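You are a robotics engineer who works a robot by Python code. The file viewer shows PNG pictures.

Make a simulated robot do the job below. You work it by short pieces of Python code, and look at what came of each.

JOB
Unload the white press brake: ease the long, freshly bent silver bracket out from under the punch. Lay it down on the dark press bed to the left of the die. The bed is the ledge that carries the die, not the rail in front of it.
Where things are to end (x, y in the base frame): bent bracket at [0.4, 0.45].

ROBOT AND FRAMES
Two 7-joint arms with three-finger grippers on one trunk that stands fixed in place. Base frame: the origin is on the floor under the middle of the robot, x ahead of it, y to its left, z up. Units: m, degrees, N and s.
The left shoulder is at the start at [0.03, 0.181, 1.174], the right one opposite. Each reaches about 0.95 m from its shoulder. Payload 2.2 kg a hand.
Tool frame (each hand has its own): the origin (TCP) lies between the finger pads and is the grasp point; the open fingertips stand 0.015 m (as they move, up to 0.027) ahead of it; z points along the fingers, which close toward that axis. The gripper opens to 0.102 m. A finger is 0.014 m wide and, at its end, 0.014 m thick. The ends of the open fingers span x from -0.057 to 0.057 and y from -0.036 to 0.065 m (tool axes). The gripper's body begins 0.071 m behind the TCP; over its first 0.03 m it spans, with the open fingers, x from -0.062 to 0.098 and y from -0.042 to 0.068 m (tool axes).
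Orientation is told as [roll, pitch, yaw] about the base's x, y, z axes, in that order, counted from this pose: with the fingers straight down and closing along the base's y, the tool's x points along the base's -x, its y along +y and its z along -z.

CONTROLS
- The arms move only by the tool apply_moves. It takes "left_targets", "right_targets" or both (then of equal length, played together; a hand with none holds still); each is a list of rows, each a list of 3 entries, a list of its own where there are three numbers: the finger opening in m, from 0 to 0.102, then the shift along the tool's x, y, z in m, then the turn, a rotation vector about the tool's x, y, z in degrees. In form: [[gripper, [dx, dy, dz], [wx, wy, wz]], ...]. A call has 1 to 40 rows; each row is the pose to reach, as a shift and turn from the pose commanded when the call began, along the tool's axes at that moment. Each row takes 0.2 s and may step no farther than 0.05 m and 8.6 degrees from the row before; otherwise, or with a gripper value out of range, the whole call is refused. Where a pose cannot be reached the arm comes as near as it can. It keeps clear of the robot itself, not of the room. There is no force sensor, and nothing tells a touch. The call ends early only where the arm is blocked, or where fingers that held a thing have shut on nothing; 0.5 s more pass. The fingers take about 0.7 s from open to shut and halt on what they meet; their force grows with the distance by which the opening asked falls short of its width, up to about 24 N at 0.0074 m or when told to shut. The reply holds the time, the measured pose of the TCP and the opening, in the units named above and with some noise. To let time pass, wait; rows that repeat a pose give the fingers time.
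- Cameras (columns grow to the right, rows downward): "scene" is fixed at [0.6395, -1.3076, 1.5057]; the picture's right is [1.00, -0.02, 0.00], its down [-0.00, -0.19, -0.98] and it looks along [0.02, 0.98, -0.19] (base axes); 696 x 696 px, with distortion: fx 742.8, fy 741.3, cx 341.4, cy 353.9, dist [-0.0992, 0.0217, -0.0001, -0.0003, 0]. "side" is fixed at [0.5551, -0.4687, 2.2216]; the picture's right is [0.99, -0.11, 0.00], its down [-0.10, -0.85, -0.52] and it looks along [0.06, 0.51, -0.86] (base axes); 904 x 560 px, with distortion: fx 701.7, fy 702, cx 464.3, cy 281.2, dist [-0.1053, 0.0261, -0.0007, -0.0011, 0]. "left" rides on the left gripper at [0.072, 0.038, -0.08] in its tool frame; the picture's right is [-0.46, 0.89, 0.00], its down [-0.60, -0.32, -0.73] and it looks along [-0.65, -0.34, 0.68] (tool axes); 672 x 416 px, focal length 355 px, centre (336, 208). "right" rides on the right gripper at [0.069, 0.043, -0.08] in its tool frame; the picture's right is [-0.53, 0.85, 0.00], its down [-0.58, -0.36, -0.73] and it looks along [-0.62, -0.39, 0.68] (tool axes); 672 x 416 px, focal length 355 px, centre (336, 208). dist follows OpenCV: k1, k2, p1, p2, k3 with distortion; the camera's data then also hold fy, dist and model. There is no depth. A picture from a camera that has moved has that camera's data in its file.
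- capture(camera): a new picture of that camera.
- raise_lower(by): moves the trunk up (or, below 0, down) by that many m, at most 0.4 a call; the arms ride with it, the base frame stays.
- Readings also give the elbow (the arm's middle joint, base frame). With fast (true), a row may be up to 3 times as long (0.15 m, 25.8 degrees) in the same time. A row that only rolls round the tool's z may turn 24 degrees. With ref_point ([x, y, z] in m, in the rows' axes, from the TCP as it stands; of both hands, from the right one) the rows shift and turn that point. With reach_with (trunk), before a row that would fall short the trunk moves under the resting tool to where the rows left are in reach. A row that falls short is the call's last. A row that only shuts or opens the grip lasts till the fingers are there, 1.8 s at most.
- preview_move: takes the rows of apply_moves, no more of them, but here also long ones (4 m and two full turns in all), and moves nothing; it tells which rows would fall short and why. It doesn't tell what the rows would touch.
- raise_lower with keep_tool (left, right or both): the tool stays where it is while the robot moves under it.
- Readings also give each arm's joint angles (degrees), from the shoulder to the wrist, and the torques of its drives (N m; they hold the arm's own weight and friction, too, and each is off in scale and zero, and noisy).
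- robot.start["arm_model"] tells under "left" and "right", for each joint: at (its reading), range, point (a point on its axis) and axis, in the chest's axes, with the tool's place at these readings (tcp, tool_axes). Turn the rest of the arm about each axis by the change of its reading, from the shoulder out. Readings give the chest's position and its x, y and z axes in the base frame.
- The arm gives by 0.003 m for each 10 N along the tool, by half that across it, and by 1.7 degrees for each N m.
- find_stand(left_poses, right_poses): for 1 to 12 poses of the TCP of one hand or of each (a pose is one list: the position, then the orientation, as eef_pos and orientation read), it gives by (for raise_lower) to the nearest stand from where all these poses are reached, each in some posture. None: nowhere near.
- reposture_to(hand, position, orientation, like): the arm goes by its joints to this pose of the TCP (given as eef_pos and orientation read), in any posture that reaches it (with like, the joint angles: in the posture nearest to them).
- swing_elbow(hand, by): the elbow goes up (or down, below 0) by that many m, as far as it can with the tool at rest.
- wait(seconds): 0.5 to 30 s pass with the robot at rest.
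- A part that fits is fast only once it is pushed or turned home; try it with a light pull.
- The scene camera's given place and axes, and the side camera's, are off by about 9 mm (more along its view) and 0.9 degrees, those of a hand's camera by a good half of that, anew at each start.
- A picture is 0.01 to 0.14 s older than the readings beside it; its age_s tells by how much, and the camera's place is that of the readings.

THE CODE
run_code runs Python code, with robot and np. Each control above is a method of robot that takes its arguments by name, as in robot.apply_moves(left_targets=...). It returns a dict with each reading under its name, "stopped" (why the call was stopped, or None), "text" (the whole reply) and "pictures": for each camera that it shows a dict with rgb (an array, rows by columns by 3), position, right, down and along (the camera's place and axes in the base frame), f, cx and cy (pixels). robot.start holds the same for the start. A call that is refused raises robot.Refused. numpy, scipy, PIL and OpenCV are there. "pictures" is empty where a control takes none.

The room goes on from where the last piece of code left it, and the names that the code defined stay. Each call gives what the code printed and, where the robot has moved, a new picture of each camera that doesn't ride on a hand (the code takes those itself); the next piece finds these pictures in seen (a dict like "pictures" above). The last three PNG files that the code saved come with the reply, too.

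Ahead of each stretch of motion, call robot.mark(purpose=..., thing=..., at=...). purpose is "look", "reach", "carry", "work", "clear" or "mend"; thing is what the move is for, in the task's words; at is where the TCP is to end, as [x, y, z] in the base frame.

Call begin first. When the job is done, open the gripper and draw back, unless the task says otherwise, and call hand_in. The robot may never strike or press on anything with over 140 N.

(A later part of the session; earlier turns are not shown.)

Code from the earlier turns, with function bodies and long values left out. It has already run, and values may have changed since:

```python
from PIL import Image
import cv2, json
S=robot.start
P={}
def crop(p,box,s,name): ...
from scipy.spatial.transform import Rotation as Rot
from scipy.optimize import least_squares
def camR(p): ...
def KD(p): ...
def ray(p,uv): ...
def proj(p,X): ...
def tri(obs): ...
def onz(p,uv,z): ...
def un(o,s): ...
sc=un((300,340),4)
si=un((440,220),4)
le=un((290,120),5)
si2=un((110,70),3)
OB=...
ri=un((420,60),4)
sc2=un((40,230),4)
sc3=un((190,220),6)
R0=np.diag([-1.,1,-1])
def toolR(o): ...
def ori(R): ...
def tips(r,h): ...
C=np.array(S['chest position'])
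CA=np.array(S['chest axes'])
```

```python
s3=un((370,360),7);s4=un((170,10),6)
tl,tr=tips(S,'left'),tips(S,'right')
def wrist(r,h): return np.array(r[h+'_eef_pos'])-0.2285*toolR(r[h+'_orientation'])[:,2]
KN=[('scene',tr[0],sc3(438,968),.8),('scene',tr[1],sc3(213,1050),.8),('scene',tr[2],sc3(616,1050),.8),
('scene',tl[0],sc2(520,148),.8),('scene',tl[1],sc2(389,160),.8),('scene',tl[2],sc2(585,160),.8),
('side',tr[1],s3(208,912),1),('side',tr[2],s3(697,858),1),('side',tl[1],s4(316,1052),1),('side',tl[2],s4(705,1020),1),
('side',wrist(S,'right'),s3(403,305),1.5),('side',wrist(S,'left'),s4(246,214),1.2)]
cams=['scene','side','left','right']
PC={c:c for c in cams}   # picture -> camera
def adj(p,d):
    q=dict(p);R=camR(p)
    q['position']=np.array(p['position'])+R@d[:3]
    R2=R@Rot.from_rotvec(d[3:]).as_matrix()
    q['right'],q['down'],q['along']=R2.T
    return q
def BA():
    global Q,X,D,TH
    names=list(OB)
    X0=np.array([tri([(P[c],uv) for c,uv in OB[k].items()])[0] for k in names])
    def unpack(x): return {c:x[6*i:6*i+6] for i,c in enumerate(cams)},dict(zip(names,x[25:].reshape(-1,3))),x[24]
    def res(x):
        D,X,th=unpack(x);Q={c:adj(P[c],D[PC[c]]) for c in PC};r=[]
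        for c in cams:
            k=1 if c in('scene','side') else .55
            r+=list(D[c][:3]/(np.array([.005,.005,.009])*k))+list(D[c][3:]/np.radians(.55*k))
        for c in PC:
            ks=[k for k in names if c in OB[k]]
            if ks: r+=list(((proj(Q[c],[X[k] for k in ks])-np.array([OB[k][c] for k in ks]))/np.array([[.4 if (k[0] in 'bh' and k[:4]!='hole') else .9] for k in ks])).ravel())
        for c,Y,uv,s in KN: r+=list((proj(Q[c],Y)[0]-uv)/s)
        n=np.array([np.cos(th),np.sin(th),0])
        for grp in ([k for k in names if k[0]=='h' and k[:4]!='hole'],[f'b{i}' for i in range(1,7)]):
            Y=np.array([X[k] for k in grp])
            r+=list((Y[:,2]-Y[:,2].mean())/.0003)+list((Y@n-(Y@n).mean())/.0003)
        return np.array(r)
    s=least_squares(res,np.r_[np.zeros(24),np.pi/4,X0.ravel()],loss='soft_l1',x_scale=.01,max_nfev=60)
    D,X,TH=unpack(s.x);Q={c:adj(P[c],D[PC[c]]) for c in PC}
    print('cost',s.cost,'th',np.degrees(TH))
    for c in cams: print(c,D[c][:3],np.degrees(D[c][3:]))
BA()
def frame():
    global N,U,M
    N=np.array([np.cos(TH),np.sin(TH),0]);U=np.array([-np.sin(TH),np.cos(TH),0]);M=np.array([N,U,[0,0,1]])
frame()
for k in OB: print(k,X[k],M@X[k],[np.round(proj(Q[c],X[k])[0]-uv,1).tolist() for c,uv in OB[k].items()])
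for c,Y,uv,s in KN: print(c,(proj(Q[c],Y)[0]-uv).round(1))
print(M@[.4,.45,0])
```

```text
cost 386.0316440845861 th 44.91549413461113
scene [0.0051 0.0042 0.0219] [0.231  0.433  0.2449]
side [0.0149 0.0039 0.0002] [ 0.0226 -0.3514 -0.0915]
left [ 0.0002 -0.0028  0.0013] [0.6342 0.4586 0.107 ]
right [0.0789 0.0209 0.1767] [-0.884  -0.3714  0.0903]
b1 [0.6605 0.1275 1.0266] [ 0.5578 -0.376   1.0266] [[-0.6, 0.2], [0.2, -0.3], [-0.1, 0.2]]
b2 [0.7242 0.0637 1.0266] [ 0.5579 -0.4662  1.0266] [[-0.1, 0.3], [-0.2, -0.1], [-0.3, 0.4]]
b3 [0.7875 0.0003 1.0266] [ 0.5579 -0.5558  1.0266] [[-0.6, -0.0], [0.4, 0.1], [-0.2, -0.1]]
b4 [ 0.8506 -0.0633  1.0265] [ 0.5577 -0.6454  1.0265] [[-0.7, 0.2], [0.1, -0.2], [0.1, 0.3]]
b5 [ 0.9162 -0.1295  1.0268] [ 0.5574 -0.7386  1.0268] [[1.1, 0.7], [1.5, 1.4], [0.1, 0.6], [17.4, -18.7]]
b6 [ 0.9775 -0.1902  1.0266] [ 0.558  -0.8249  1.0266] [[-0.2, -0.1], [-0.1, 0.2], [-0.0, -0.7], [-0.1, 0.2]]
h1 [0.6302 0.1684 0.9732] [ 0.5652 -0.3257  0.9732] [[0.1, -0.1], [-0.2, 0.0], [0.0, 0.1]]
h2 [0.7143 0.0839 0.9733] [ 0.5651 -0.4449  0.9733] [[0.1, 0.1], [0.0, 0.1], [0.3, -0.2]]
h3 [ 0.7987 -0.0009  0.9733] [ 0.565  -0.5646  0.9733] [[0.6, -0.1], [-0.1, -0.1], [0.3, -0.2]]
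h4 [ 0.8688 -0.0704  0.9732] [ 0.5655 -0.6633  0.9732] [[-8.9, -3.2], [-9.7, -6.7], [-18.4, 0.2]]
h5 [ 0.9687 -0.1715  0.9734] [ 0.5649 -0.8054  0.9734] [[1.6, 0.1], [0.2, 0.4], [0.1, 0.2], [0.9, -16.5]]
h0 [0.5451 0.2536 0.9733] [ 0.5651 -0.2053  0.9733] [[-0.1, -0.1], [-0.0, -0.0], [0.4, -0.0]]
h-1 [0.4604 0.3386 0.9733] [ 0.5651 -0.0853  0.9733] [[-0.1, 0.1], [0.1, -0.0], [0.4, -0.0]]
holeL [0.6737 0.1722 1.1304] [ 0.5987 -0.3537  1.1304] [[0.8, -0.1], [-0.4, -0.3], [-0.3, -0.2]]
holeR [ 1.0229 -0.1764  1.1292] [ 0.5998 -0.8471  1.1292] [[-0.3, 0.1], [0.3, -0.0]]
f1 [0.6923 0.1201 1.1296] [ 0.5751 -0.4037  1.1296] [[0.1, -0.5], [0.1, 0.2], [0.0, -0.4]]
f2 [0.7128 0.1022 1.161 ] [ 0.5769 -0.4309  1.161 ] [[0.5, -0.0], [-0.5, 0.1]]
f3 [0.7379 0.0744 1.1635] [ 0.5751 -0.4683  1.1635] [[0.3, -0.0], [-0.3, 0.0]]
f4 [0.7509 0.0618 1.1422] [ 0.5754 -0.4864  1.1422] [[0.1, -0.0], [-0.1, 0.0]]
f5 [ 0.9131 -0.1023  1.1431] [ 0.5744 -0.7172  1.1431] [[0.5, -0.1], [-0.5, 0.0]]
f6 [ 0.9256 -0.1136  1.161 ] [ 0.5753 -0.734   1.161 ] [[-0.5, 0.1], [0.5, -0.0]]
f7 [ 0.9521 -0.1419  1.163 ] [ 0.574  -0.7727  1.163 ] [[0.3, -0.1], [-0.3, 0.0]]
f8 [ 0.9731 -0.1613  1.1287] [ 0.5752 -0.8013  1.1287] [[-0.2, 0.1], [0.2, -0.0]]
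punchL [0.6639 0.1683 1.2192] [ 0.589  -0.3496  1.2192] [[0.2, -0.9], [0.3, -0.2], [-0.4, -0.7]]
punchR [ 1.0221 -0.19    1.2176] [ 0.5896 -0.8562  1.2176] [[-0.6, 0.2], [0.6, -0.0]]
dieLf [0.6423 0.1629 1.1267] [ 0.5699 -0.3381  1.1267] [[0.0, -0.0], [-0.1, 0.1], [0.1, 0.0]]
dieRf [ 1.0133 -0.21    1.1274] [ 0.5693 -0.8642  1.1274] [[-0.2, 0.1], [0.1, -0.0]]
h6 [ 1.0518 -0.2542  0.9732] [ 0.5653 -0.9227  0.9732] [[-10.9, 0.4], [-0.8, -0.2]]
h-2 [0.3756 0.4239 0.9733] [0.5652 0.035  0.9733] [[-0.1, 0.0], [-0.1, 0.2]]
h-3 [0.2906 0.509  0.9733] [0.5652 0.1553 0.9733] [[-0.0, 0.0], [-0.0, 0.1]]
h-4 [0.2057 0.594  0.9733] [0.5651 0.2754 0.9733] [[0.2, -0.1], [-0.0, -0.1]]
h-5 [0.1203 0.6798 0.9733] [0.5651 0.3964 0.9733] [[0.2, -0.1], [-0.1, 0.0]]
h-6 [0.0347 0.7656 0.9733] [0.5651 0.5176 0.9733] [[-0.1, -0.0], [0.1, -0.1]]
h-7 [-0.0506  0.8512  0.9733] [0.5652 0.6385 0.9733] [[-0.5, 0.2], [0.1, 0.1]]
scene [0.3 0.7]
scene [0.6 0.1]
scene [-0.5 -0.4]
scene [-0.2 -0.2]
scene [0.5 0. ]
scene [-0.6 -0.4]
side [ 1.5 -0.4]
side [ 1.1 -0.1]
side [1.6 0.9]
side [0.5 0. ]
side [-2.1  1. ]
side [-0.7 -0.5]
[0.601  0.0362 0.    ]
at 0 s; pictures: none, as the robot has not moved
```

```python
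for k in ['b2','b3','b4','b5','b6','h2','h3','h4','h5','h6']:
    print(k,(proj(P['right'],X[k])[0]-[420,60])*4)
OB['b3']['right']=OB['b4'].pop('right');OB['h3']['right']=OB['h4'].pop('right');OB.pop('h6')
BA();frame()
for k in OB: print(k,X[k],M@X[k],[np.round(proj(Q[c],X[k])[0]-uv,1).tolist() for c,uv in OB[k].items()])
for c,Y,uv,s in KN: print(c,(proj(Q[c],Y)[0]-uv).round(1))
print(M@[.4,.45,0])
crop(P['left'],(290,0,560,220),5,'a.png')
crop(P['scene'],(500,220,696,680),3,'b.png')
crop(P['scene'],(40,220,160,440),6,'c.png')
```

```text
b2 [1202.6465 -205.4477]
b3 [827.6042 196.0603]
b4 [570.9121 469.2182]
b5 [378.8206 675.2902]
b6 [245.4262 819.2631]
h2 [1142.8012 -394.3604]
h3 [712.5908 122.1199]
h4 [481.5153 401.6853]
h5 [249.0853 679.1934]
h6 [114.7899 841.4442]
cost 30.450657695605003 th 44.950680103614054
scene [-0.0009  0.0071  0.0147] [ 0.4145  0.7566 -0.0936]
side [ 0.0073 -0.0007 -0.0019] [-0.2039  0.1106 -0.2034]
left [ 0.0006 -0.0002  0.0071] [0.5191 0.4114 0.0251]
right [ 0.0002  0.001  -0.0015] [-0.1093  0.3784 -0.2059]
b1 [0.664  0.1256 1.0282] [ 0.5587 -0.3803  1.0282] [[-0.5, 0.1], [0.4, -0.3], [0.1, 0.2]]
b2 [0.7276 0.0621 1.0282] [ 0.5588 -0.4701  1.0282] [[-0.1, 0.3], [-0.1, -0.3], [-0.2, 0.4]]
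b3 [ 0.7907 -0.0012  1.0282] [ 0.5587 -0.5594  1.0282] [[-0.7, -0.0], [0.3, -0.0], [-0.1, -0.2], [0.1, 0.2]]
b4 [ 0.8547 -0.0653  1.0283] [ 0.5587 -0.6501  1.0283] [[-0.3, 0.2], [0.5, -0.2]]
b5 [ 0.9178 -0.1284  1.0283] [ 0.5588 -0.7393  1.0283] [[-0.4, 0.2], [-0.0, -0.1], [0.6, 0.0], [-0.2, 0.2]]
b6 [ 0.9816 -0.1923  1.0283] [ 0.5588 -0.8296  1.0283] [[0.0, 0.0], [0.0, 0.2], [-0.2, -0.5], [0.1, -0.1]]
h1 [0.6338 0.1656 0.9752] [ 0.5655 -0.3305  0.9752] [[-0.0, -0.1], [-0.2, 0.1], [-0.1, 0.2]]
h2 [0.7178 0.0814 0.9753] [ 0.5655 -0.4495  0.9753] [[0.0, 0.0], [-0.0, 0.1], [0.2, -0.1]]
h3 [ 0.8024 -0.0033  0.9753] [ 0.5655 -0.5692  0.9753] [[0.6, -0.2], [-0.0, 0.1], [0.1, 0.0], [-0.2, -0.4]]
h4 [ 0.8864 -0.0875  0.9752] [ 0.5655 -0.6882  0.9752] [[0.4, -0.0], [-0.8, 0.1]]
h5 [ 0.9717 -0.1731  0.9752] [ 0.5654 -0.809   0.9752] [[1.0, -0.1], [-0.5, 0.0], [-0.0, 0.1], [0.3, 0.0]]
h0 [0.549  0.2504 0.9752] [ 0.5655 -0.2106  0.9752] [[-0.1, -0.1], [-0.1, -0.1], [0.3, -0.1]]
h-1 [0.4648 0.3348 0.9752] [ 0.5654 -0.0914  0.9752] [[-0.1, 0.2], [0.1, -0.1], [0.3, -0.1]]
holeL [0.6762 0.1704 1.1322] [ 0.5989 -0.3572  1.1322] [[0.6, 0.1], [-0.4, -0.2], [-0.2, -0.0]]
holeR [ 1.0262 -0.1781  1.1317] [ 0.6004 -0.8511  1.1317] [[-0.4, 0.1], [0.4, -0.0]]
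f1 [0.6948 0.1186 1.1313] [ 0.5755 -0.407   1.1313] [[-0.0, -0.5], [0.2, 0.2], [0.1, -0.3]]
f2 [0.7152 0.1007 1.163 ] [ 0.5773 -0.434   1.163 ] [[0.4, -0.1], [-0.4, 0.1]]
f3 [0.7402 0.073  1.1655] [ 0.5754 -0.4713  1.1655] [[0.2, -0.0], [-0.2, 0.0]]
f4 [0.7534 0.0604 1.1442] [ 0.5758 -0.4896  1.1442] [[0.0, -0.0], [-0.0, 0.0]]
f5 [ 0.9159 -0.1037  1.1453] [ 0.5749 -0.7205  1.1453] [[0.4, -0.1], [-0.4, 0.0]]
f6 [ 0.9283 -0.1149  1.1633] [ 0.5758 -0.7372  1.1633] [[-0.6, 0.1], [0.6, -0.0]]
f7 [ 0.9549 -0.1433  1.1653] [ 0.5745 -0.7761  1.1653] [[0.3, -0.1], [-0.3, 0.0]]
f8 [ 0.9762 -0.1629  1.131 ] [ 0.5758 -0.805   1.131 ] [[-0.3, 0.1], [0.3, -0.0]]
punchL [0.6658 0.167  1.2208] [ 0.5892 -0.3523  1.2208] [[0.1, -0.7], [0.3, -0.1], [-0.2, -0.5]]
punchR [ 1.0249 -0.1913  1.2203] [ 0.5902 -0.8595  1.2203] [[-0.7, 0.2], [0.7, -0.0]]
dieLf [0.6449 0.1611 1.1285] [ 0.5702 -0.3416  1.1285] [[-0.1, 0.0], [-0.0, 0.1], [0.1, 0.1]]
dieRf [ 1.0166 -0.2118  1.1297] [ 0.5698 -0.8681  1.1297] [[-0.2, 0.0], [0.2, -0.0]]
h-2 [0.3804 0.4194 0.9752] [0.5656 0.0281 0.9752] [[-0.2, -0.0], [-0.1, 0.3]]
h-3 [0.2961 0.5038 0.9752] [0.5655 0.1474 0.9752] [[-0.0, -0.0], [-0.0, 0.1]]
h-4 [0.2121 0.5879 0.9752] [0.5654 0.2663 0.9752] [[0.2, -0.2], [-0.0, -0.1]]
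h-5 [0.1275 0.6726 0.9752] [0.5655 0.3859 0.9752] [[0.2, -0.2], [-0.1, -0.0]]
h-6 [0.043  0.7572 0.9752] [0.5654 0.5055 0.9752] [[-0.0, -0.0], [0.1, -0.2]]
h-7 [-0.0409  0.8415  0.9753] [0.5655 0.6245 0.9753] [[-0.4, 0.2], [0.1, 0.1]]
scene [0.1 0.7]
scene [ 0.8 -0.3]
scene [-0.7 -0.4]
scene [-0.5  0.2]
scene [0.5 0.1]
scene [-0.7  0. ]
side [ 1.  -0.5]
side [ 0.4 -0.3]
side [0.8 0.5]
side [-0.1 -0.1]
side [-1.2  1.9]
side [-0.3 -0.5]
[0.601  0.0359 0.    ]
at 0 s; pictures: a.png, b.png, c.png
```

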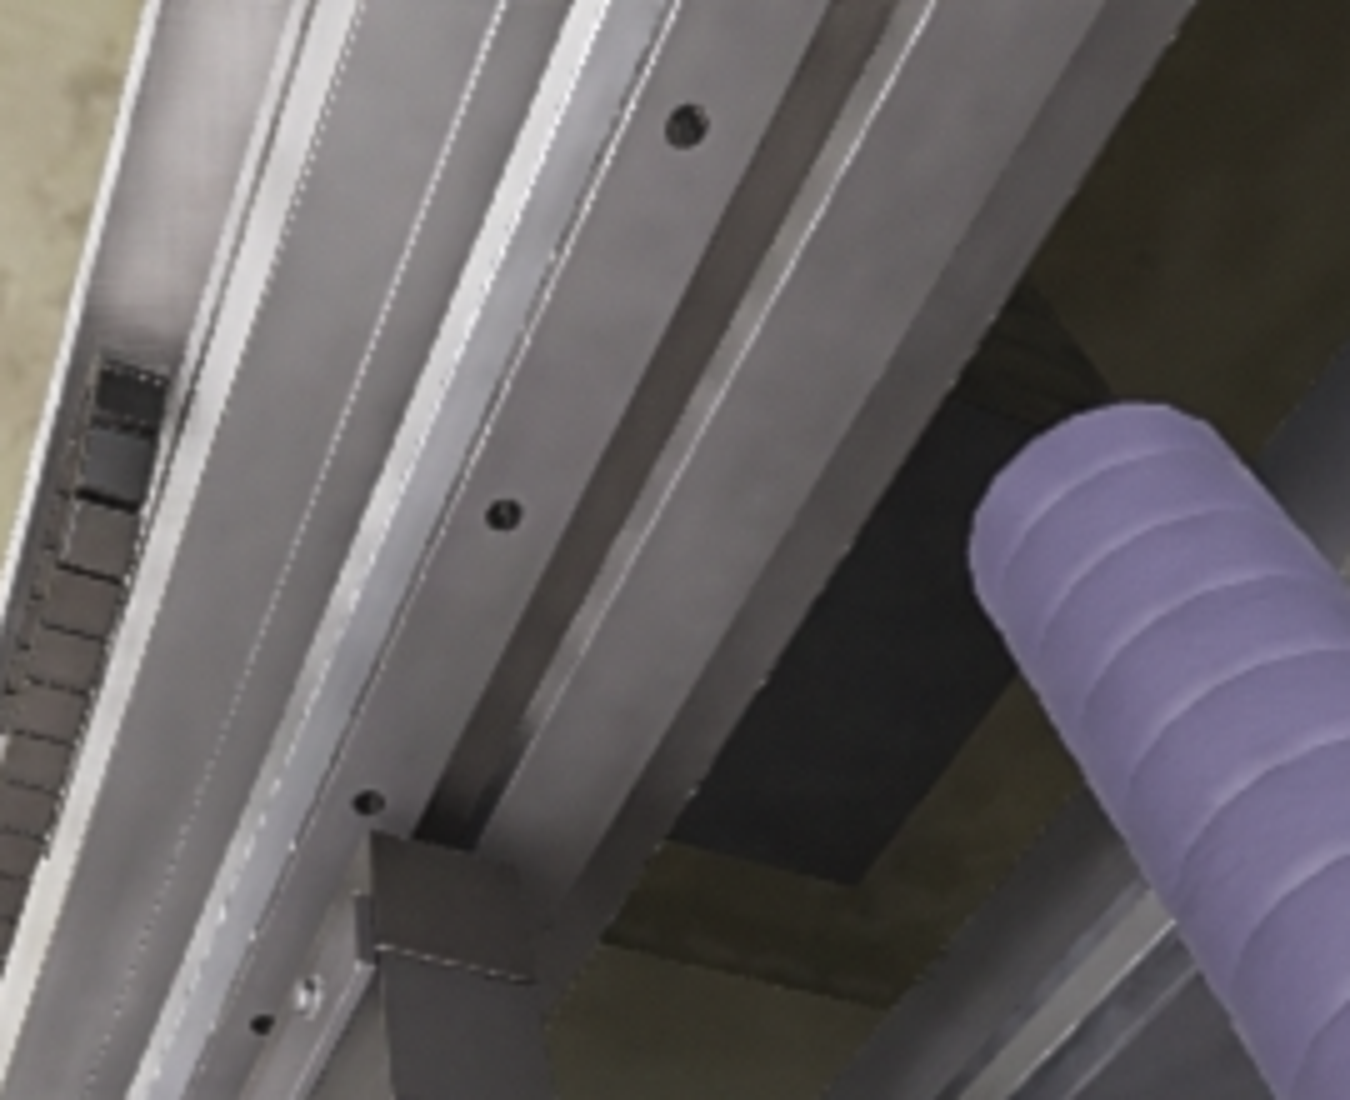

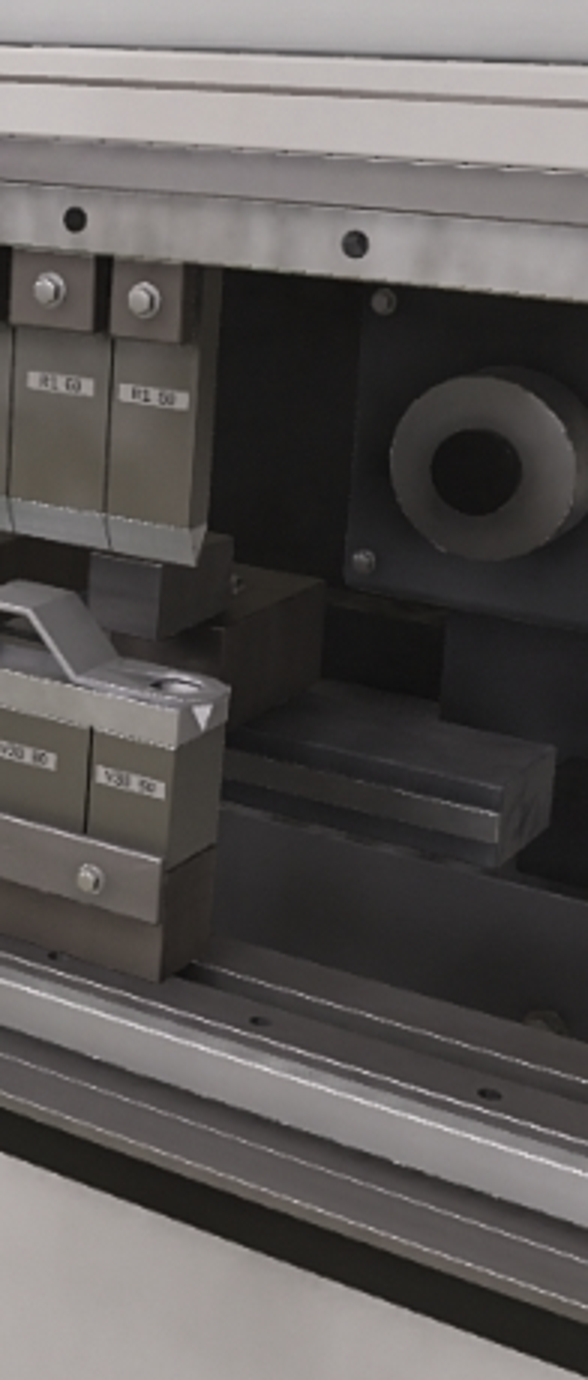

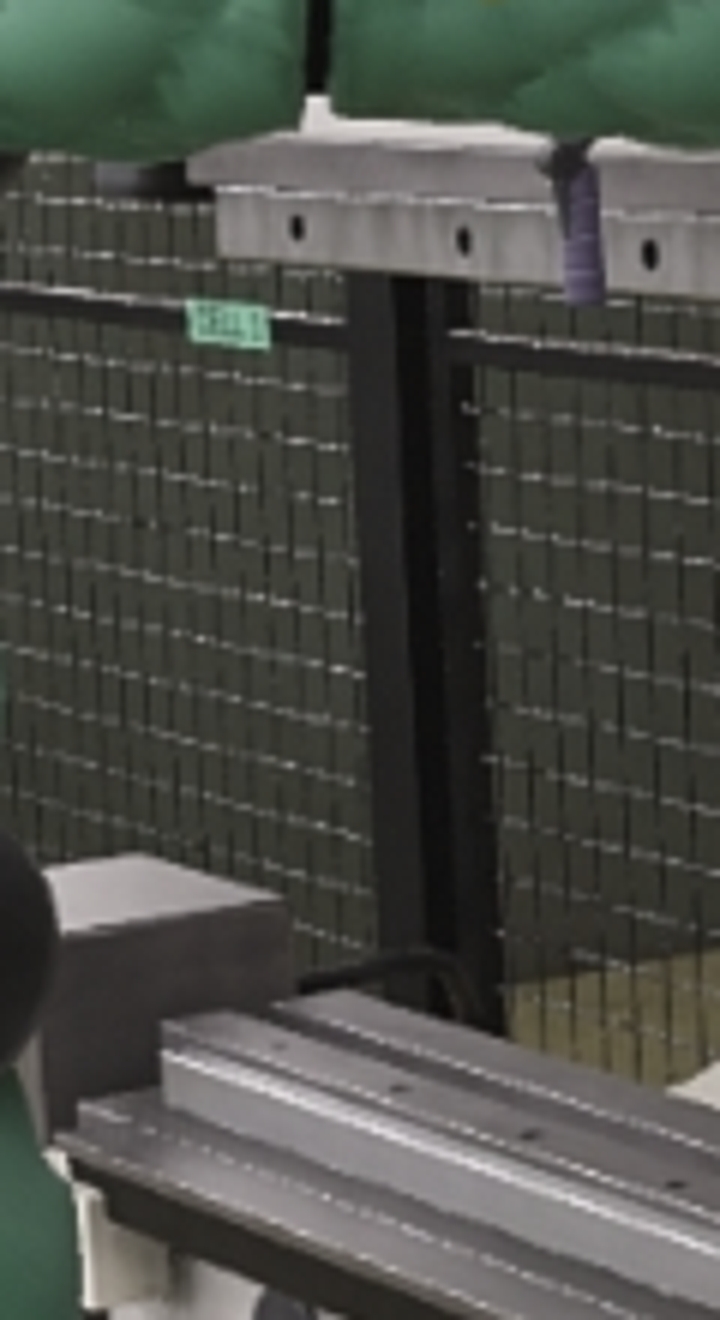

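```python
from PIL import ImageDraw
def W(n,u,z): return np.array([n,u,z])@M
def rect(q,fn,a0,a1,b0,b1,s,step=.01,name=None,grid=True):
    A,B=np.meshgrid(np.linspace(a0,a1,int(abs(a1-a0)*s)),np.linspace(b0,b1,int(abs(b1-b0)*s)))
    Y=fn(A.ravel(),B.ravel())@M
    K,Dd=KD(q);Xc=(Y-q['position'])@camR(q);x=Xc[:,0]/Xc[:,2];y=Xc[:,1]/Xc[:,2];r2=x*x+y*y
    k=1+Dd[0]*r2+Dd[1]*r2*r2
    xd=x*k+2*Dd[2]*x*y+Dd[3]*(r2+2*x*x);yd=y*k+Dd[2]*(r2+2*y*y)+2*Dd[3]*x*y
    im=cv2.remap(q['rgb'],(K[0,0]*xd+K[0,2]).reshape(A.shape).astype('f'),(K[1,1]*yd+K[1,2]).reshape(A.shape).astype('f'),cv2.INTER_CUBIC)
    im=Image.fromarray(im);d=ImageDraw.Draw(im)
    for a in np.arange(np.ceil(min(a0,a1)/step/2)*step*2,max(a0,a1),step*2):
        x=abs(a-a0)*s;d.line([x,0,x,6],fill='yellow');d.text((x-10,8),f'{a:.2f}',fill='yellow')
        for b in np.arange(np.ceil(min(b0,b1)/step)*step,max(b0,b1),step):
            y=abs(b-b0)*s
            if grid:d.rectangle([x,y,x+1,y+1],fill='red')
            d.text((0,y-5),f'{b:.2f}',fill='yellow')
    if name: im.save(name)
    return im
def pn(n): return lambda u,z:np.c_[np.full_like(u,n),u,z]
def pz(z): return lambda u,n:np.c_[n,u,np.full_like(u,z)]
def pu(u): return lambda n,z:np.c_[n,np.full_like(n,u),z]
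def stack(ims,name,ax=0): Image.fromarray(np.concatenate([np.array(i) for i in ims],ax)).save(name)
for c in cams:
    acc=np.mean([robot.capture(camera=c)['pictures'][c]['rgb'].astype(float) for i in range(4)],0)
    P[c]['rgb']=Q[c]['rgb']=acc.round().astype(np.uint8)
stack([rect(Q[c],pn(.5752),-.30,-.91,1.24,1.10,2600) for c in ['scene','side']],'a.png')
stack([rect(Q[c],pz(.9752),.35,-.40,.70,.44,1800) for c in ['side','left']],'b.png')
s5=un((40,220),6)
for k,a,b in [('bedcorner',(163,1022),(82,98)),('rail',(165,1050),(92,128)),('ledge',(80,1102),(47,138)),('front',(55,1137),(48,187)),('slotb',(272,1004),(139,53)),('slotf',(240,1010),(113,72))]:
    Y,e=tri([(Q['scene'],s5(*a)),(Q['side'],si2(*b))]);print(k,M@Y,e)
rect(Q['left'],pu(-.352),.50,.72,1.36,1.08,3000,name='c.png')
```

```text
bedcorner [0.5468 0.7048 0.9775] [array([0.4, 0. ]), array([-0.4,  0.1])]
rail [0.5333 0.6772 0.9701] [array([0.3, 0. ]), array([-0.4,  0.1])]
ledge [0.5147 0.7378 0.9358] [array([0.2, 0. ]), array([-0.3,  0. ])]
front [0.4811 0.6946 0.9318] [array([0.5, 0.1]), array([-0.6,  0.1])]
slotb [0.6113 0.7122 0.9748] [array([0.5, 0.1]), array([-0.7,  0.1])]
slotf [0.5852 0.7054 0.9777] [array([-0.9, -0.1]), array([ 1.1, -0.1])]
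at 0 s; pictures: a.png, b.png, c.png
```

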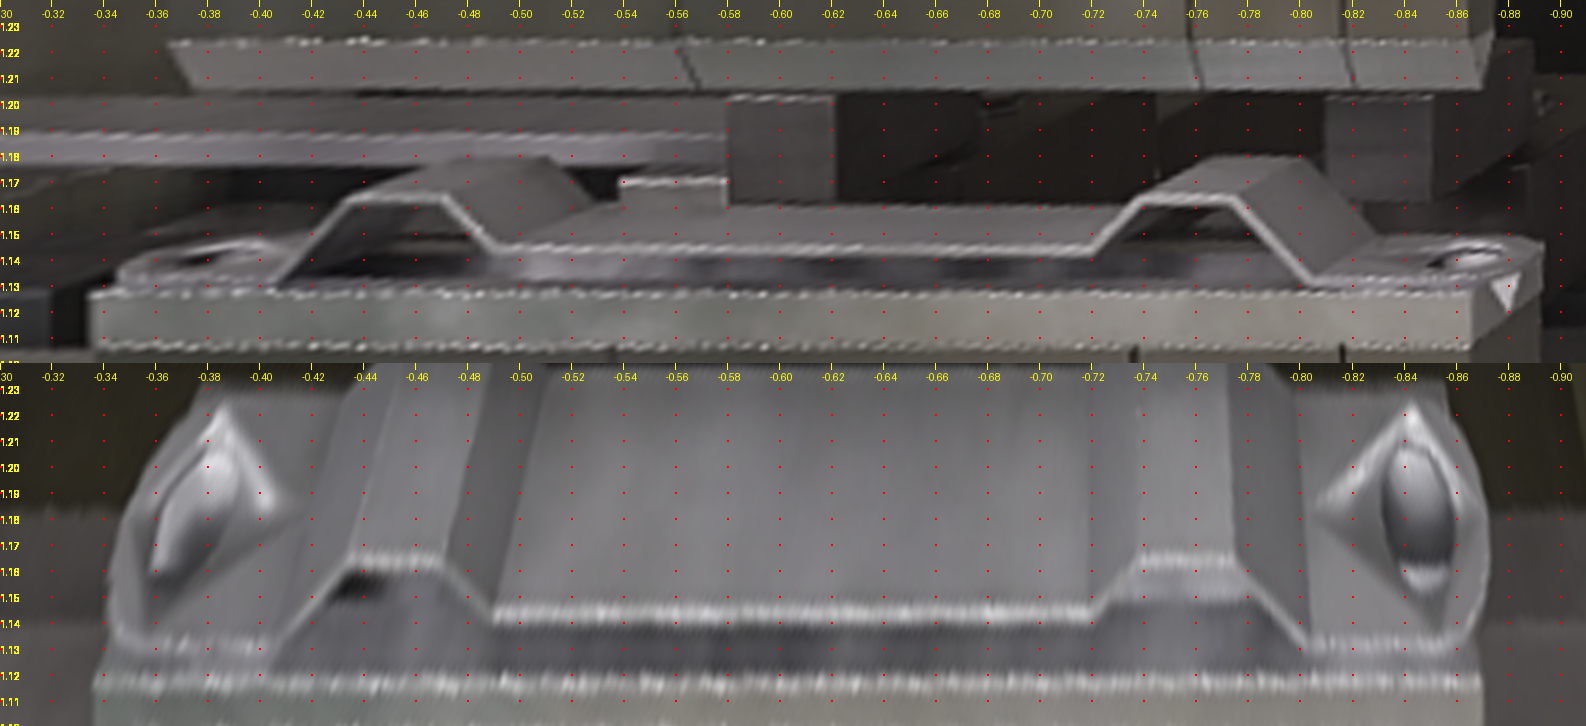

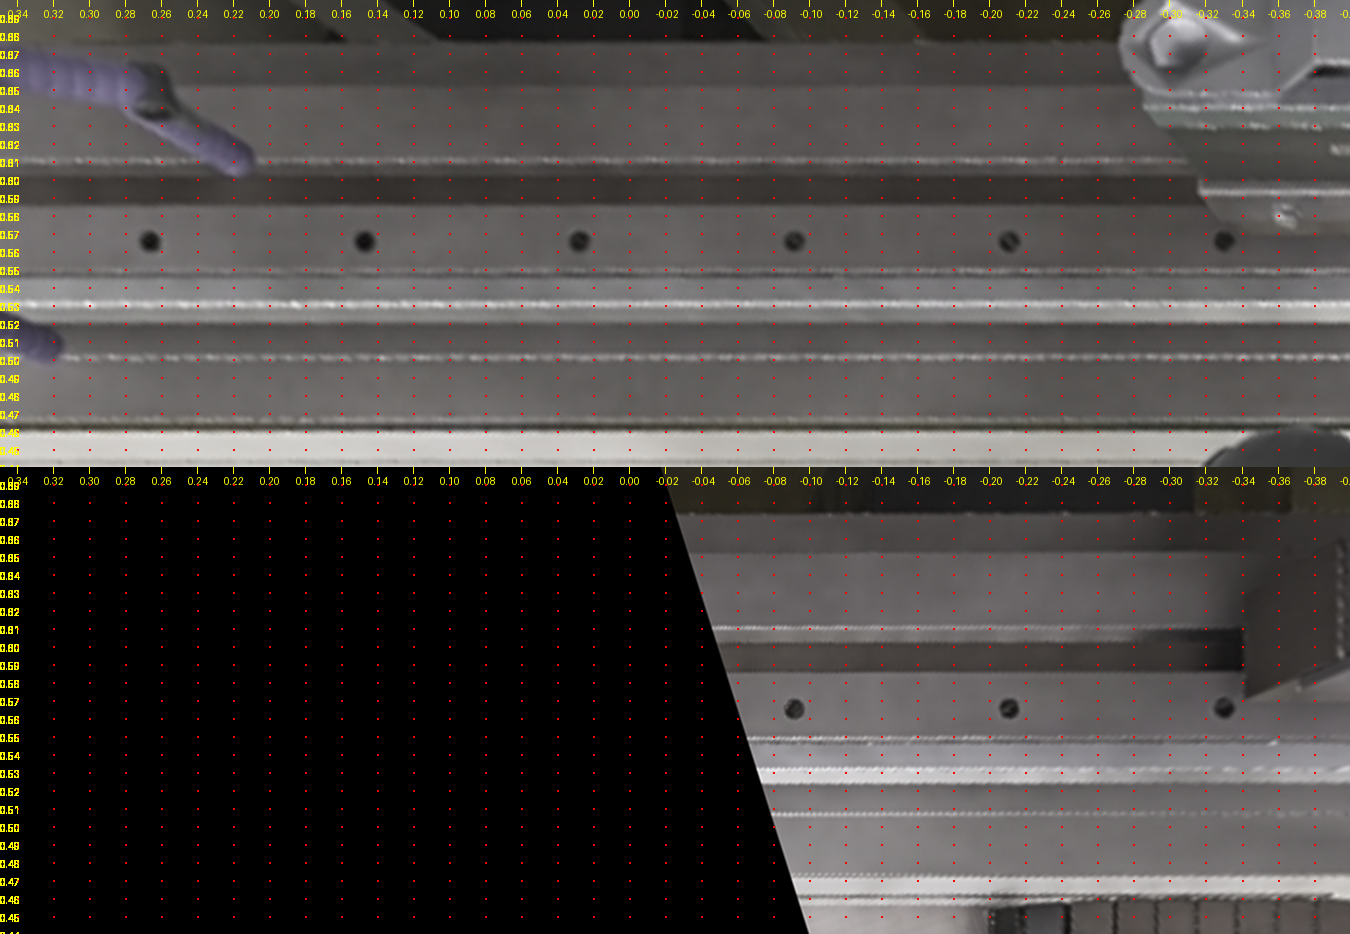

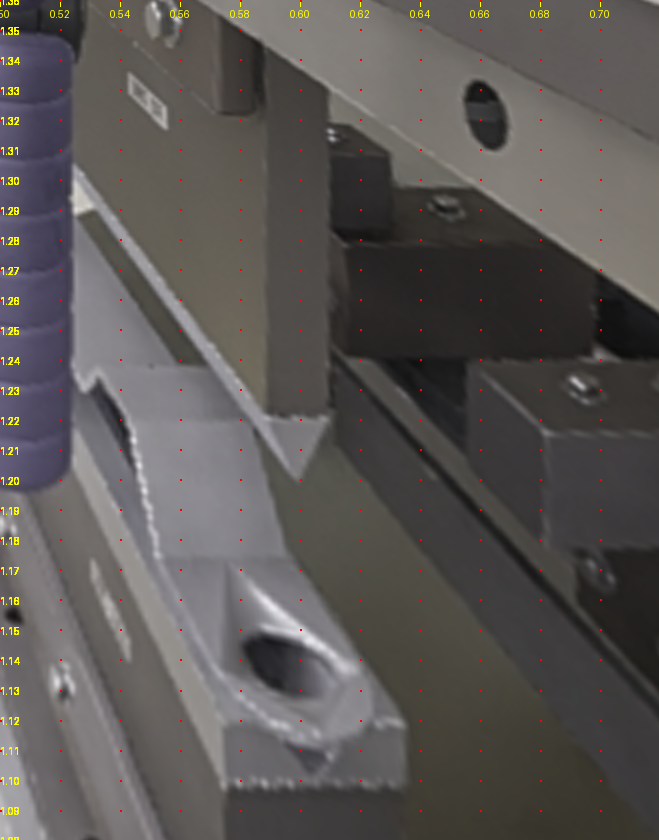

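```python
AM=S['arm_model']
def fk(h,q,dz=0):
    m=AM[h];R=np.eye(3);t=np.zeros(3);pts=[]
    for i in range(7):
        p=np.array(m['point'][i]);a=np.array(m['axis'][i]);a=a/np.linalg.norm(a)
        pts.append(R@p+t)
        Ri=Rot.from_rotvec(a*np.radians(q[i]-m['at'][i])).as_matrix()
        t=t+R@(p-Ri@p);R=R@Ri
    o=C+[0,0,dz]
    return o+(R@np.array(m['tcp'])+t)@CA,CA.T@R@np.array(m['tool_axes']).T,o+np.array(pts)@CA
def ik(h,p,R,q0,dz=0,w=1e-5):
    rg=np.array(AM[h]['range']);q0=np.clip(q0,rg[:,0]+.1,rg[:,1]-.1)
    def f(q):
        a,b,_=fk(h,q,dz);return np.r_[a-p,.2*Rot.from_matrix(b@R.T).as_rotvec(),w*(q-q0)]
    s=least_squares(f,q0,bounds=(rg[:,0],rg[:,1]),x_scale=50)
    return s.x,np.linalg.norm(s.fun[:6])
def GR(beta,pitch=0,flip=False):
    b=np.radians(beta);z=N*np.cos(b)-U*np.sin(b);y=np.array([0,0,1. if flip else -1.])
    return Rot.from_rotvec(U*np.radians(pitch)).as_matrix()@np.array([np.cross(y,z),y,z]).T
def GP(n,u,z,R): return W(n,u,z)-.010*R[:,2]
np.set_printoptions(precision=3)
for h,u0,bs in [('right',-.757,[15,20,25]),('left',-.452,[0,10,20])]:
    for b in bs:
        R=GR(b);best=[]
        for seed in ([0,20,20,60,90,-60,0],[0,20,20,60,-90,-60,0],[0,20,20,60,0,-60,90],[0,20,20,60,0,-60,-90],[0,20,20,60,90,60,0],[0,20,20,60,-90,60,0]):
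            q,e=ik(h,GP(.59,u0,1.166,R),R,np.array(seed,float))
            if not any(np.abs(q-x[0])[4:].max()<30 for x in best):best.append((q,e))
        for q,e in best:
            if e>.002: continue
            print(h,b,q.round(0),round(e,4))
            for n,du,z in [(.53,.1,1.18),(.53,.3,1.18),(.53,.45,1.18),(.55,.56,1.18),(.59,.64,1.15),(.59,.64,1.013)]:
                q,e=ik(h,GP(n,u0+du,z,R),R,q);print('      ',n,du,z,q.round(0),round(e,4))
```

```text
right 15 [  4.  78.  -5.  31.  94.  32. 152.] 0.0
       0.53 0.1 1.18 [  2.  42.  19.  67. 128.  39. 112.] 0.0
       0.53 0.3 1.18 [-13.  25.  32.  91. 160.  49.  83.] 0.0
       0.53 0.45 1.18 [-26. -11.  95.  54. 164.  37.  85.] 0.0255
       0.55 0.56 1.18 [-34.  -7.  95.  53. 164.  38.  86.] 0.0584
       0.59 0.64 1.15 [-40.   7.  95.  39. 164.  38.  87.] 0.08
       0.59 0.64 1.013 [-36.  32.  95.  28. 164.  53.  83.] 0.0744
right 15 [  4.  75.   5.  23. -89. -32. -25.] 0.0
       0.53 0.1 1.18 [  2.  33.  40.  50. -57. -37. -62.] 0.0
       0.53 0.3 1.18 [-13.  11.  59.  71. -22. -43. -94.] 0.0
       0.53 0.45 1.18 [ -30.    6.   65.   80.    2.  -51. -109.] 0.0
       0.55 0.56 1.18 [ -45.   11.   65.   78.   20.  -55. -117.] 0.0
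       0.59 0.64 1.15 [ -54.   26.   62.   68.   30.  -58. -120.] 0.0
       0.59 0.64 1.013 [ -50.   44.   65.   58.   23.  -68. -113.] 0.0
right 20 [  3.  72.  -1.  38. 109.  28. 136.] 0.0
       0.53 0.1 1.18 [  1.  41.  19.  70. 139.  38. 102.] 0.0
       0.53 0.3 1.18 [-15.  -4.  95.  37. 164.  31.  84.] 0.0005
       0.53 0.45 1.18 [-25. -11.  95.  54. 164.  38.  84.] 0.0424
       0.55 0.56 1.18 [-34.  -7.  95.  52. 164.  38.  86.] 0.0753
       0.59 0.64 1.15 [-40.   8.  95.  39. 164.  38.  87.] 0.0969
       0.59 0.64 1.013 [-36.  33.  95.  27. 164.  54.  83.] 0.0911
right 20 [  3.  67.  16.  22. -79. -27. -35.] 0.0
       0.53 0.1 1.18 [  1.  28.  54.  40. -50. -32. -67.] 0.0
       0.53 0.3 1.18 [ -16.    5.   72.   60.  -12.  -40. -100.] 0.0
       0.53 0.45 1.18 [ -33.   -0.   77.   70.   13.  -49. -115.] 0.0
       0.55 0.56 1.18 [ -48.    7.   76.   67.   30.  -55. -123.] 0.0
       0.59 0.64 1.15 [ -56.   23.   72.   56.   39.  -58. -126.] 0.0
       0.59 0.64 1.013 [ -53.   42.   74.   46.   32.  -66. -118.] 0.0
right 25 [  2.  68.   4.  40. 124.  25. 121.] 0.0
       0.53 0.1 1.18 [ -1.  39.  22.  70. 151.  38.  93.] 0.0
       0.53 0.3 1.18 [-15.  -3.  95.  37. 164.  32.  84.] 0.0174
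       0.53 0.45 1.18 [-25. -11.  95.  53. 164.  39.  84.] 0.0592
       0.55 0.56 1.18 [-34.  -7.  95.  52. 164.  39.  86.] 0.0921
       0.59 0.64 1.15 [-40.   8.  95.  38. 164.  39.  87.] 0.1138
       0.59 0.64 1.013 [-35.  34.  95.  26. 164.  55.  82.] 0.1077
right 25 [  2.  63.  27.  15. -71. -22. -42.] 0.0
       0.53 0.1 1.18 [ -1.  23.  77.  12. -50. -23. -64.] 0.0
       0.53 0.3 1.18 [ -18.   -3.   95.   38.   -2.  -33. -108.] 0.0
       0.53 0.45 1.18 [ -36.   -8.   95.   52.   24.  -45. -124.] 0.0
       0.55 0.56 1.18 [ -50.    2.   92.   49.   41.  -53. -132.] 0.0
       0.59 0.64 1.15 [ -58.   21.   84.   39.   49.  -57. -135.] 0.0
       0.59 0.64 1.013 [ -55.   42.   84.   30.   41.  -64. -124.] 0.0
left 0 [-24.  44.  37.  56.  63. -85.  36.] 0.0
       0.53 0.1 1.18 [-27.  23.  47.  79.  66. -92.  46.] 0.0
       0.53 0.3 1.18 [-16.  -6.  52. 114.  56. -93.  59.] 0.0
       0.53 0.45 1.18 [  7. -24.  47. 138.  35. -89.  64.] 0.0
       0.55 0.56 1.18 [ 43. -30.  40. 145.  -0. -79.  76.] 0.0
       0.59 0.64 1.15 [ 67. -21.  40. 135. -23. -80.  86.] 0.0
       0.59 0.64 1.013 [ 71.   2.  55. 117. -27. -99.  78.] 0.0
left 10 [-22.  35.  42.  63.  55. -78.  41.] 0.0
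       0.53 0.1 1.18 [-25.  15.  51.  85.  56. -85.  49.] 0.0
       0.53 0.3 1.18 [-11. -12.  53. 120.  43. -87.  60.] 0.0
       0.53 0.45 1.18 [ 18. -29.  46. 142.  15. -81.  68.] 0.0
       0.55 0.56 1.18 [ 58. -31.  38. 145. -25. -75.  85.] 0.0
       0.59 0.64 1.15 [ 75. -19.  38. 132. -42. -80.  92.] 0.0
       0.59 0.64 1.013 [ 78.   3.  52. 115. -44. -95.  80.] 0.0
left 20 [-19.  28.  45.  69.  45. -71.  46.] 0.0
       0.53 0.1 1.18 [-22.   9.  53.  91.  46. -79.  52.] 0.0
       0.53 0.3 1.18 [ -4. -18.  52. 125.  28. -80.  62.] 0.0
       0.53 0.45 1.18 [ 33. -32.  43. 144. -10. -74.  76.] 0.0
       0.55 0.56 1.18 [ 69. -29.  37. 141. -46. -76.  94.] 0.0
       0.59 0.64 1.15 [ 82. -16.  36. 128. -58. -81.  99.] 0.0
       0.59 0.64 1.013 [ 83.   6.  47. 113. -58. -91.  83.] 0.0
at 0 s; pictures: none, as the robot has not moved
```

```python
for k,a,b in [('plug',(337.5,131.5),(508,104.5)),('signcorner',(224,180.5),(322,85))]:
    Y,e=tri([(Q['scene'],np.array(a,float)),(Q['side'],np.array(b,float))]);print(k,M@Y,e)
RG={'left':GR(5),'right':GR(21)};UH={'left':-.452,'right':-.757}
GRASP={h:GP(.590,UH[h],1.167,RG[h]) for h in RG}
hp=np.array([[0,.075,-.03],[.065,-.037,-.03],[-.065,-.037,-.03],[0,.065,.015],[.057,-.036,.015],[-.057,-.036,.015],[.098,.068,-.08],[-.062,0,-.09]])
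QP={}
for h,seed,back in [('right',[0,35,35,55,-60,-35,-55],.11),('left',[-30,30,42,65,65,-88,40],.12)]:
    p=GRASP[h]-back*RG[h][:,2]+[0,0,.005]
    q,e=ik(h,p,RG[h],np.array(seed,float));QP[h]=(p,q);print(h,p,ori(RG[h]),q,e)
    q0=np.array(S[h+'_joint angles'])
    for t in np.linspace(0,1,11):
        a,b,pts=fk(h,q0+(q-q0)*t);print('   ',round(t,1),M@a,((a+hp@b.T)@N).max().round(3),M@pts[5],M@pts[3])
def pose(p,R): return [float(x) for x in np.r_[p,ori(R)]]
ps={h:[pose(GRASP[h]+W(*d),RG[h]) for d in [(0,0,0),(.01,0,0),(-.065,.3,.015),(-.065,.55,.015),(0,.64,0),(0,.64,-.154),(-.1,.64,-.154)]] for h in RG}
r=robot.find_stand(left_poses=ps['left'],right_poses=ps['right']);print(r['text'])
```

```text
plug [ 0.552 -0.409  1.648] [array([-0.2,  0. ]), array([ 0.3, -0. ])]
signcorner [ 0.495 -0.147  1.565] [array([0.2, 0. ]), array([-0.3,  0. ])]
right [ 0.843 -0.168  1.172] [-90.      0.    113.951] [  7.089  34.714  36.483  51.279 -54.968 -36.855 -64.215] 9.534992602251222e-07
    0.0 [ 0.262 -0.518  1.249] 0.314 [ 0.261 -0.517  1.478] [-0.032 -0.33   1.484]
    0.1 [ 0.295 -0.563  1.226] 0.337 [ 0.269 -0.533  1.451] [-0.02  -0.341  1.473]
    0.2 [ 0.326 -0.606  1.207] 0.361 [ 0.275 -0.548  1.422] [-0.01  -0.352  1.46 ]
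    0.3 [ 0.355 -0.645  1.194] 0.396 [ 0.279 -0.562  1.393] [-0.    -0.362  1.447]
    0.4 [ 0.382 -0.679  1.185] 0.428 [ 0.282 -0.575  1.363] [ 0.008 -0.372  1.432]
    0.5 [ 0.406 -0.705  1.18 ] 0.457 [ 0.283 -0.588  1.332] [ 0.015 -0.383  1.417]
    0.6 [ 0.429 -0.723  1.177] 0.48 [ 0.282 -0.599  1.301] [ 0.021 -0.392  1.401]
    0.7 [ 0.448 -0.733  1.176] 0.498 [ 0.28  -0.609  1.269] [ 0.026 -0.401  1.384]
    0.8 [ 0.463 -0.735  1.175] 0.51 [ 0.276 -0.618  1.237] [ 0.03  -0.41   1.366]
    0.9 [ 0.473 -0.728  1.174] 0.515 [ 0.271 -0.626  1.205] [ 0.032 -0.418  1.348]
    1.0 [ 0.478 -0.714  1.172] 0.512 [ 0.265 -0.632  1.172] [ 0.034 -0.425  1.329]
left [0.637 0.013 1.172] [-90.      0.    129.951] [-34.298  33.843  45.382  66.252  68.491 -90.873  41.652] 1.8991679948467578e-07
    0.0 [ 0.416 -0.035  1.403] 0.468 [ 0.415 -0.035  1.631] [0.219 0.231 1.523]
    0.1 [ 0.423 -0.158  1.385] 0.477 [ 0.424 -0.094  1.604] [0.243 0.193 1.527]
    0.2 [ 0.419 -0.273  1.379] 0.47 [ 0.425 -0.151  1.572] [0.262 0.153 1.527]
    0.3 [ 0.414 -0.374  1.381] 0.466 [ 0.419 -0.206  1.535] [0.276 0.111 1.522]
    0.4 [ 0.415 -0.456  1.381] 0.467 [ 0.406 -0.257  1.493] [0.286 0.068 1.512]
    0.5 [ 0.427 -0.516  1.374] 0.474 [ 0.388 -0.303  1.447] [0.29  0.027 1.498]
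    0.6 [ 0.446 -0.551  1.352] 0.5 [ 0.364 -0.342  1.396] [ 0.29  -0.013  1.48 ]
    0.7 [ 0.467 -0.559  1.315] 0.522 [ 0.336 -0.375  1.343] [ 0.285 -0.051  1.459]
    0.8 [ 0.481 -0.541  1.266] 0.531 [ 0.303 -0.399  1.287] [ 0.277 -0.085  1.434]
    0.9 [ 0.48  -0.5    1.216] 0.518 [ 0.269 -0.414  1.23 ] [ 0.264 -0.114  1.406]
    1.0 [ 0.46  -0.441  1.172] 0.48 [ 0.233 -0.421  1.172] [ 0.249 -0.139  1.375]
by: None
at 0 s; pictures: scene, side
```

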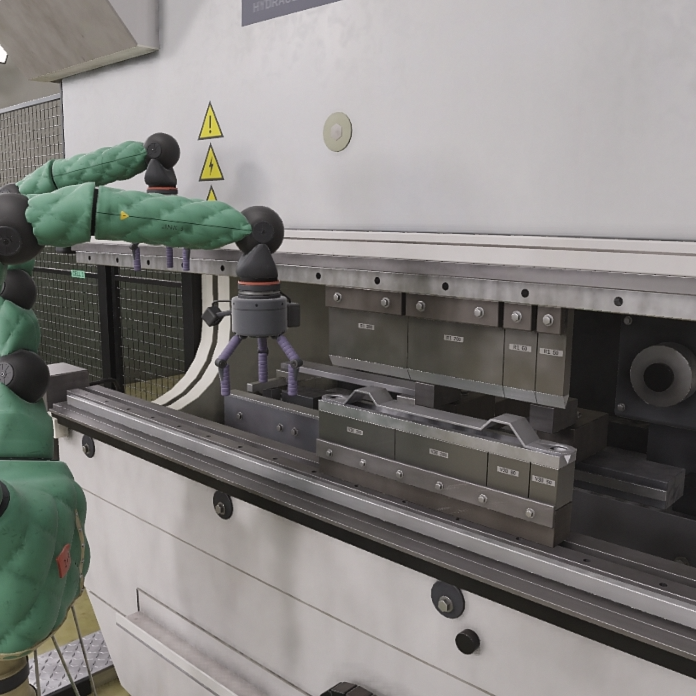

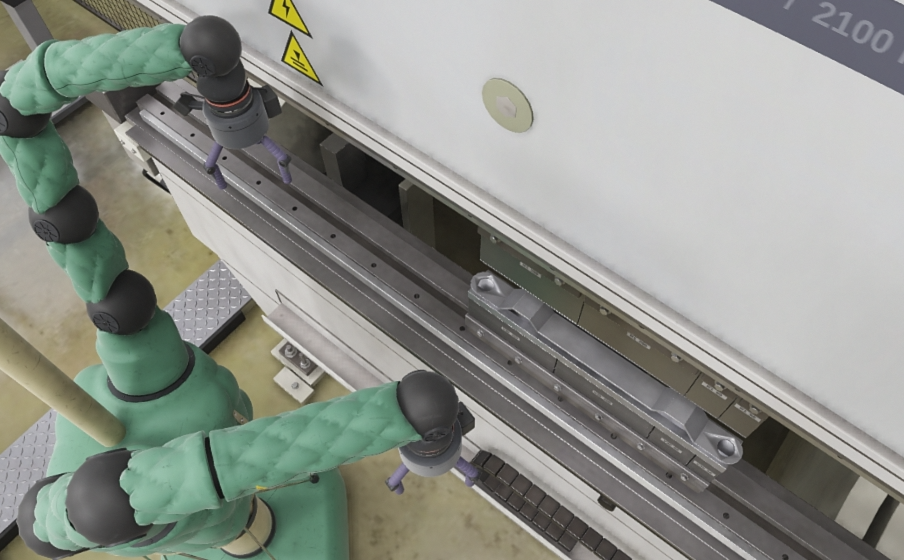

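```python
import time
ds=[(0,0,0),(.01,0,0),(-.065,.3,.015),(-.065,.55,.015),(0,.55,.015),(0,.64,0),(0,.64,-.154),(-.1,.64,-.154)]
for h in RG:
    for d in ds:
        t=time.time();r=robot.find_stand(**{h+'_poses':[pose(GRASP[h]+W(*d),RG[h])]});print(h,d,r['text'],round(time.time()-t,1))
Y,e=tri([(Q['scene'],np.array([223.,138])),(Q['side'],np.array([312.,38]))]);print(M@Y,e)
Y,e=tri([(Q['scene'],np.array([224.,180.5])),(Q['side'],np.array([312.,38]))]);print(M@Y,e)
```

```text
left (0, 0, 0) by: 0.0 0.0
left (0.01, 0, 0) by: 0.0 0.0
left (-0.065, 0.3, 0.015) by: 0.0 0.0
left (-0.065, 0.55, 0.015) by: -0.2 0.0
left (0, 0.55, 0.015) by: -0.1 0.0
left (0, 0.64, 0) by: 0.0 0.0
left (0, 0.64, -0.154) by: 0.0 0.0
left (-0.1, 0.64, -0.154) by: 0.1 0.0
right (0, 0, 0) by: None 0.0
right (0.01, 0, 0) by: None 0.0
right (-0.065, 0.3, 0.015) by: 0.0 0.0
right (-0.065, 0.55, 0.015) by: 0.0 0.0
right (0, 0.55, 0.015) by: 0.0 0.0
right (0, 0.64, 0) by: 0.0 0.0
right (0, 0.64, -0.154) by: 0.0 0.0
right (-0.1, 0.64, -0.154) by: 0.0 0.0
[ 0.491 -0.153  1.649] [array([0.5, 0. ]), array([-0.8,  0.1])]
[ 0.551 -0.074  1.57 ] [array([-0.4, -0. ]), array([ 0.5, -0.1])]
at 0 s; pictures: scene, side
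```

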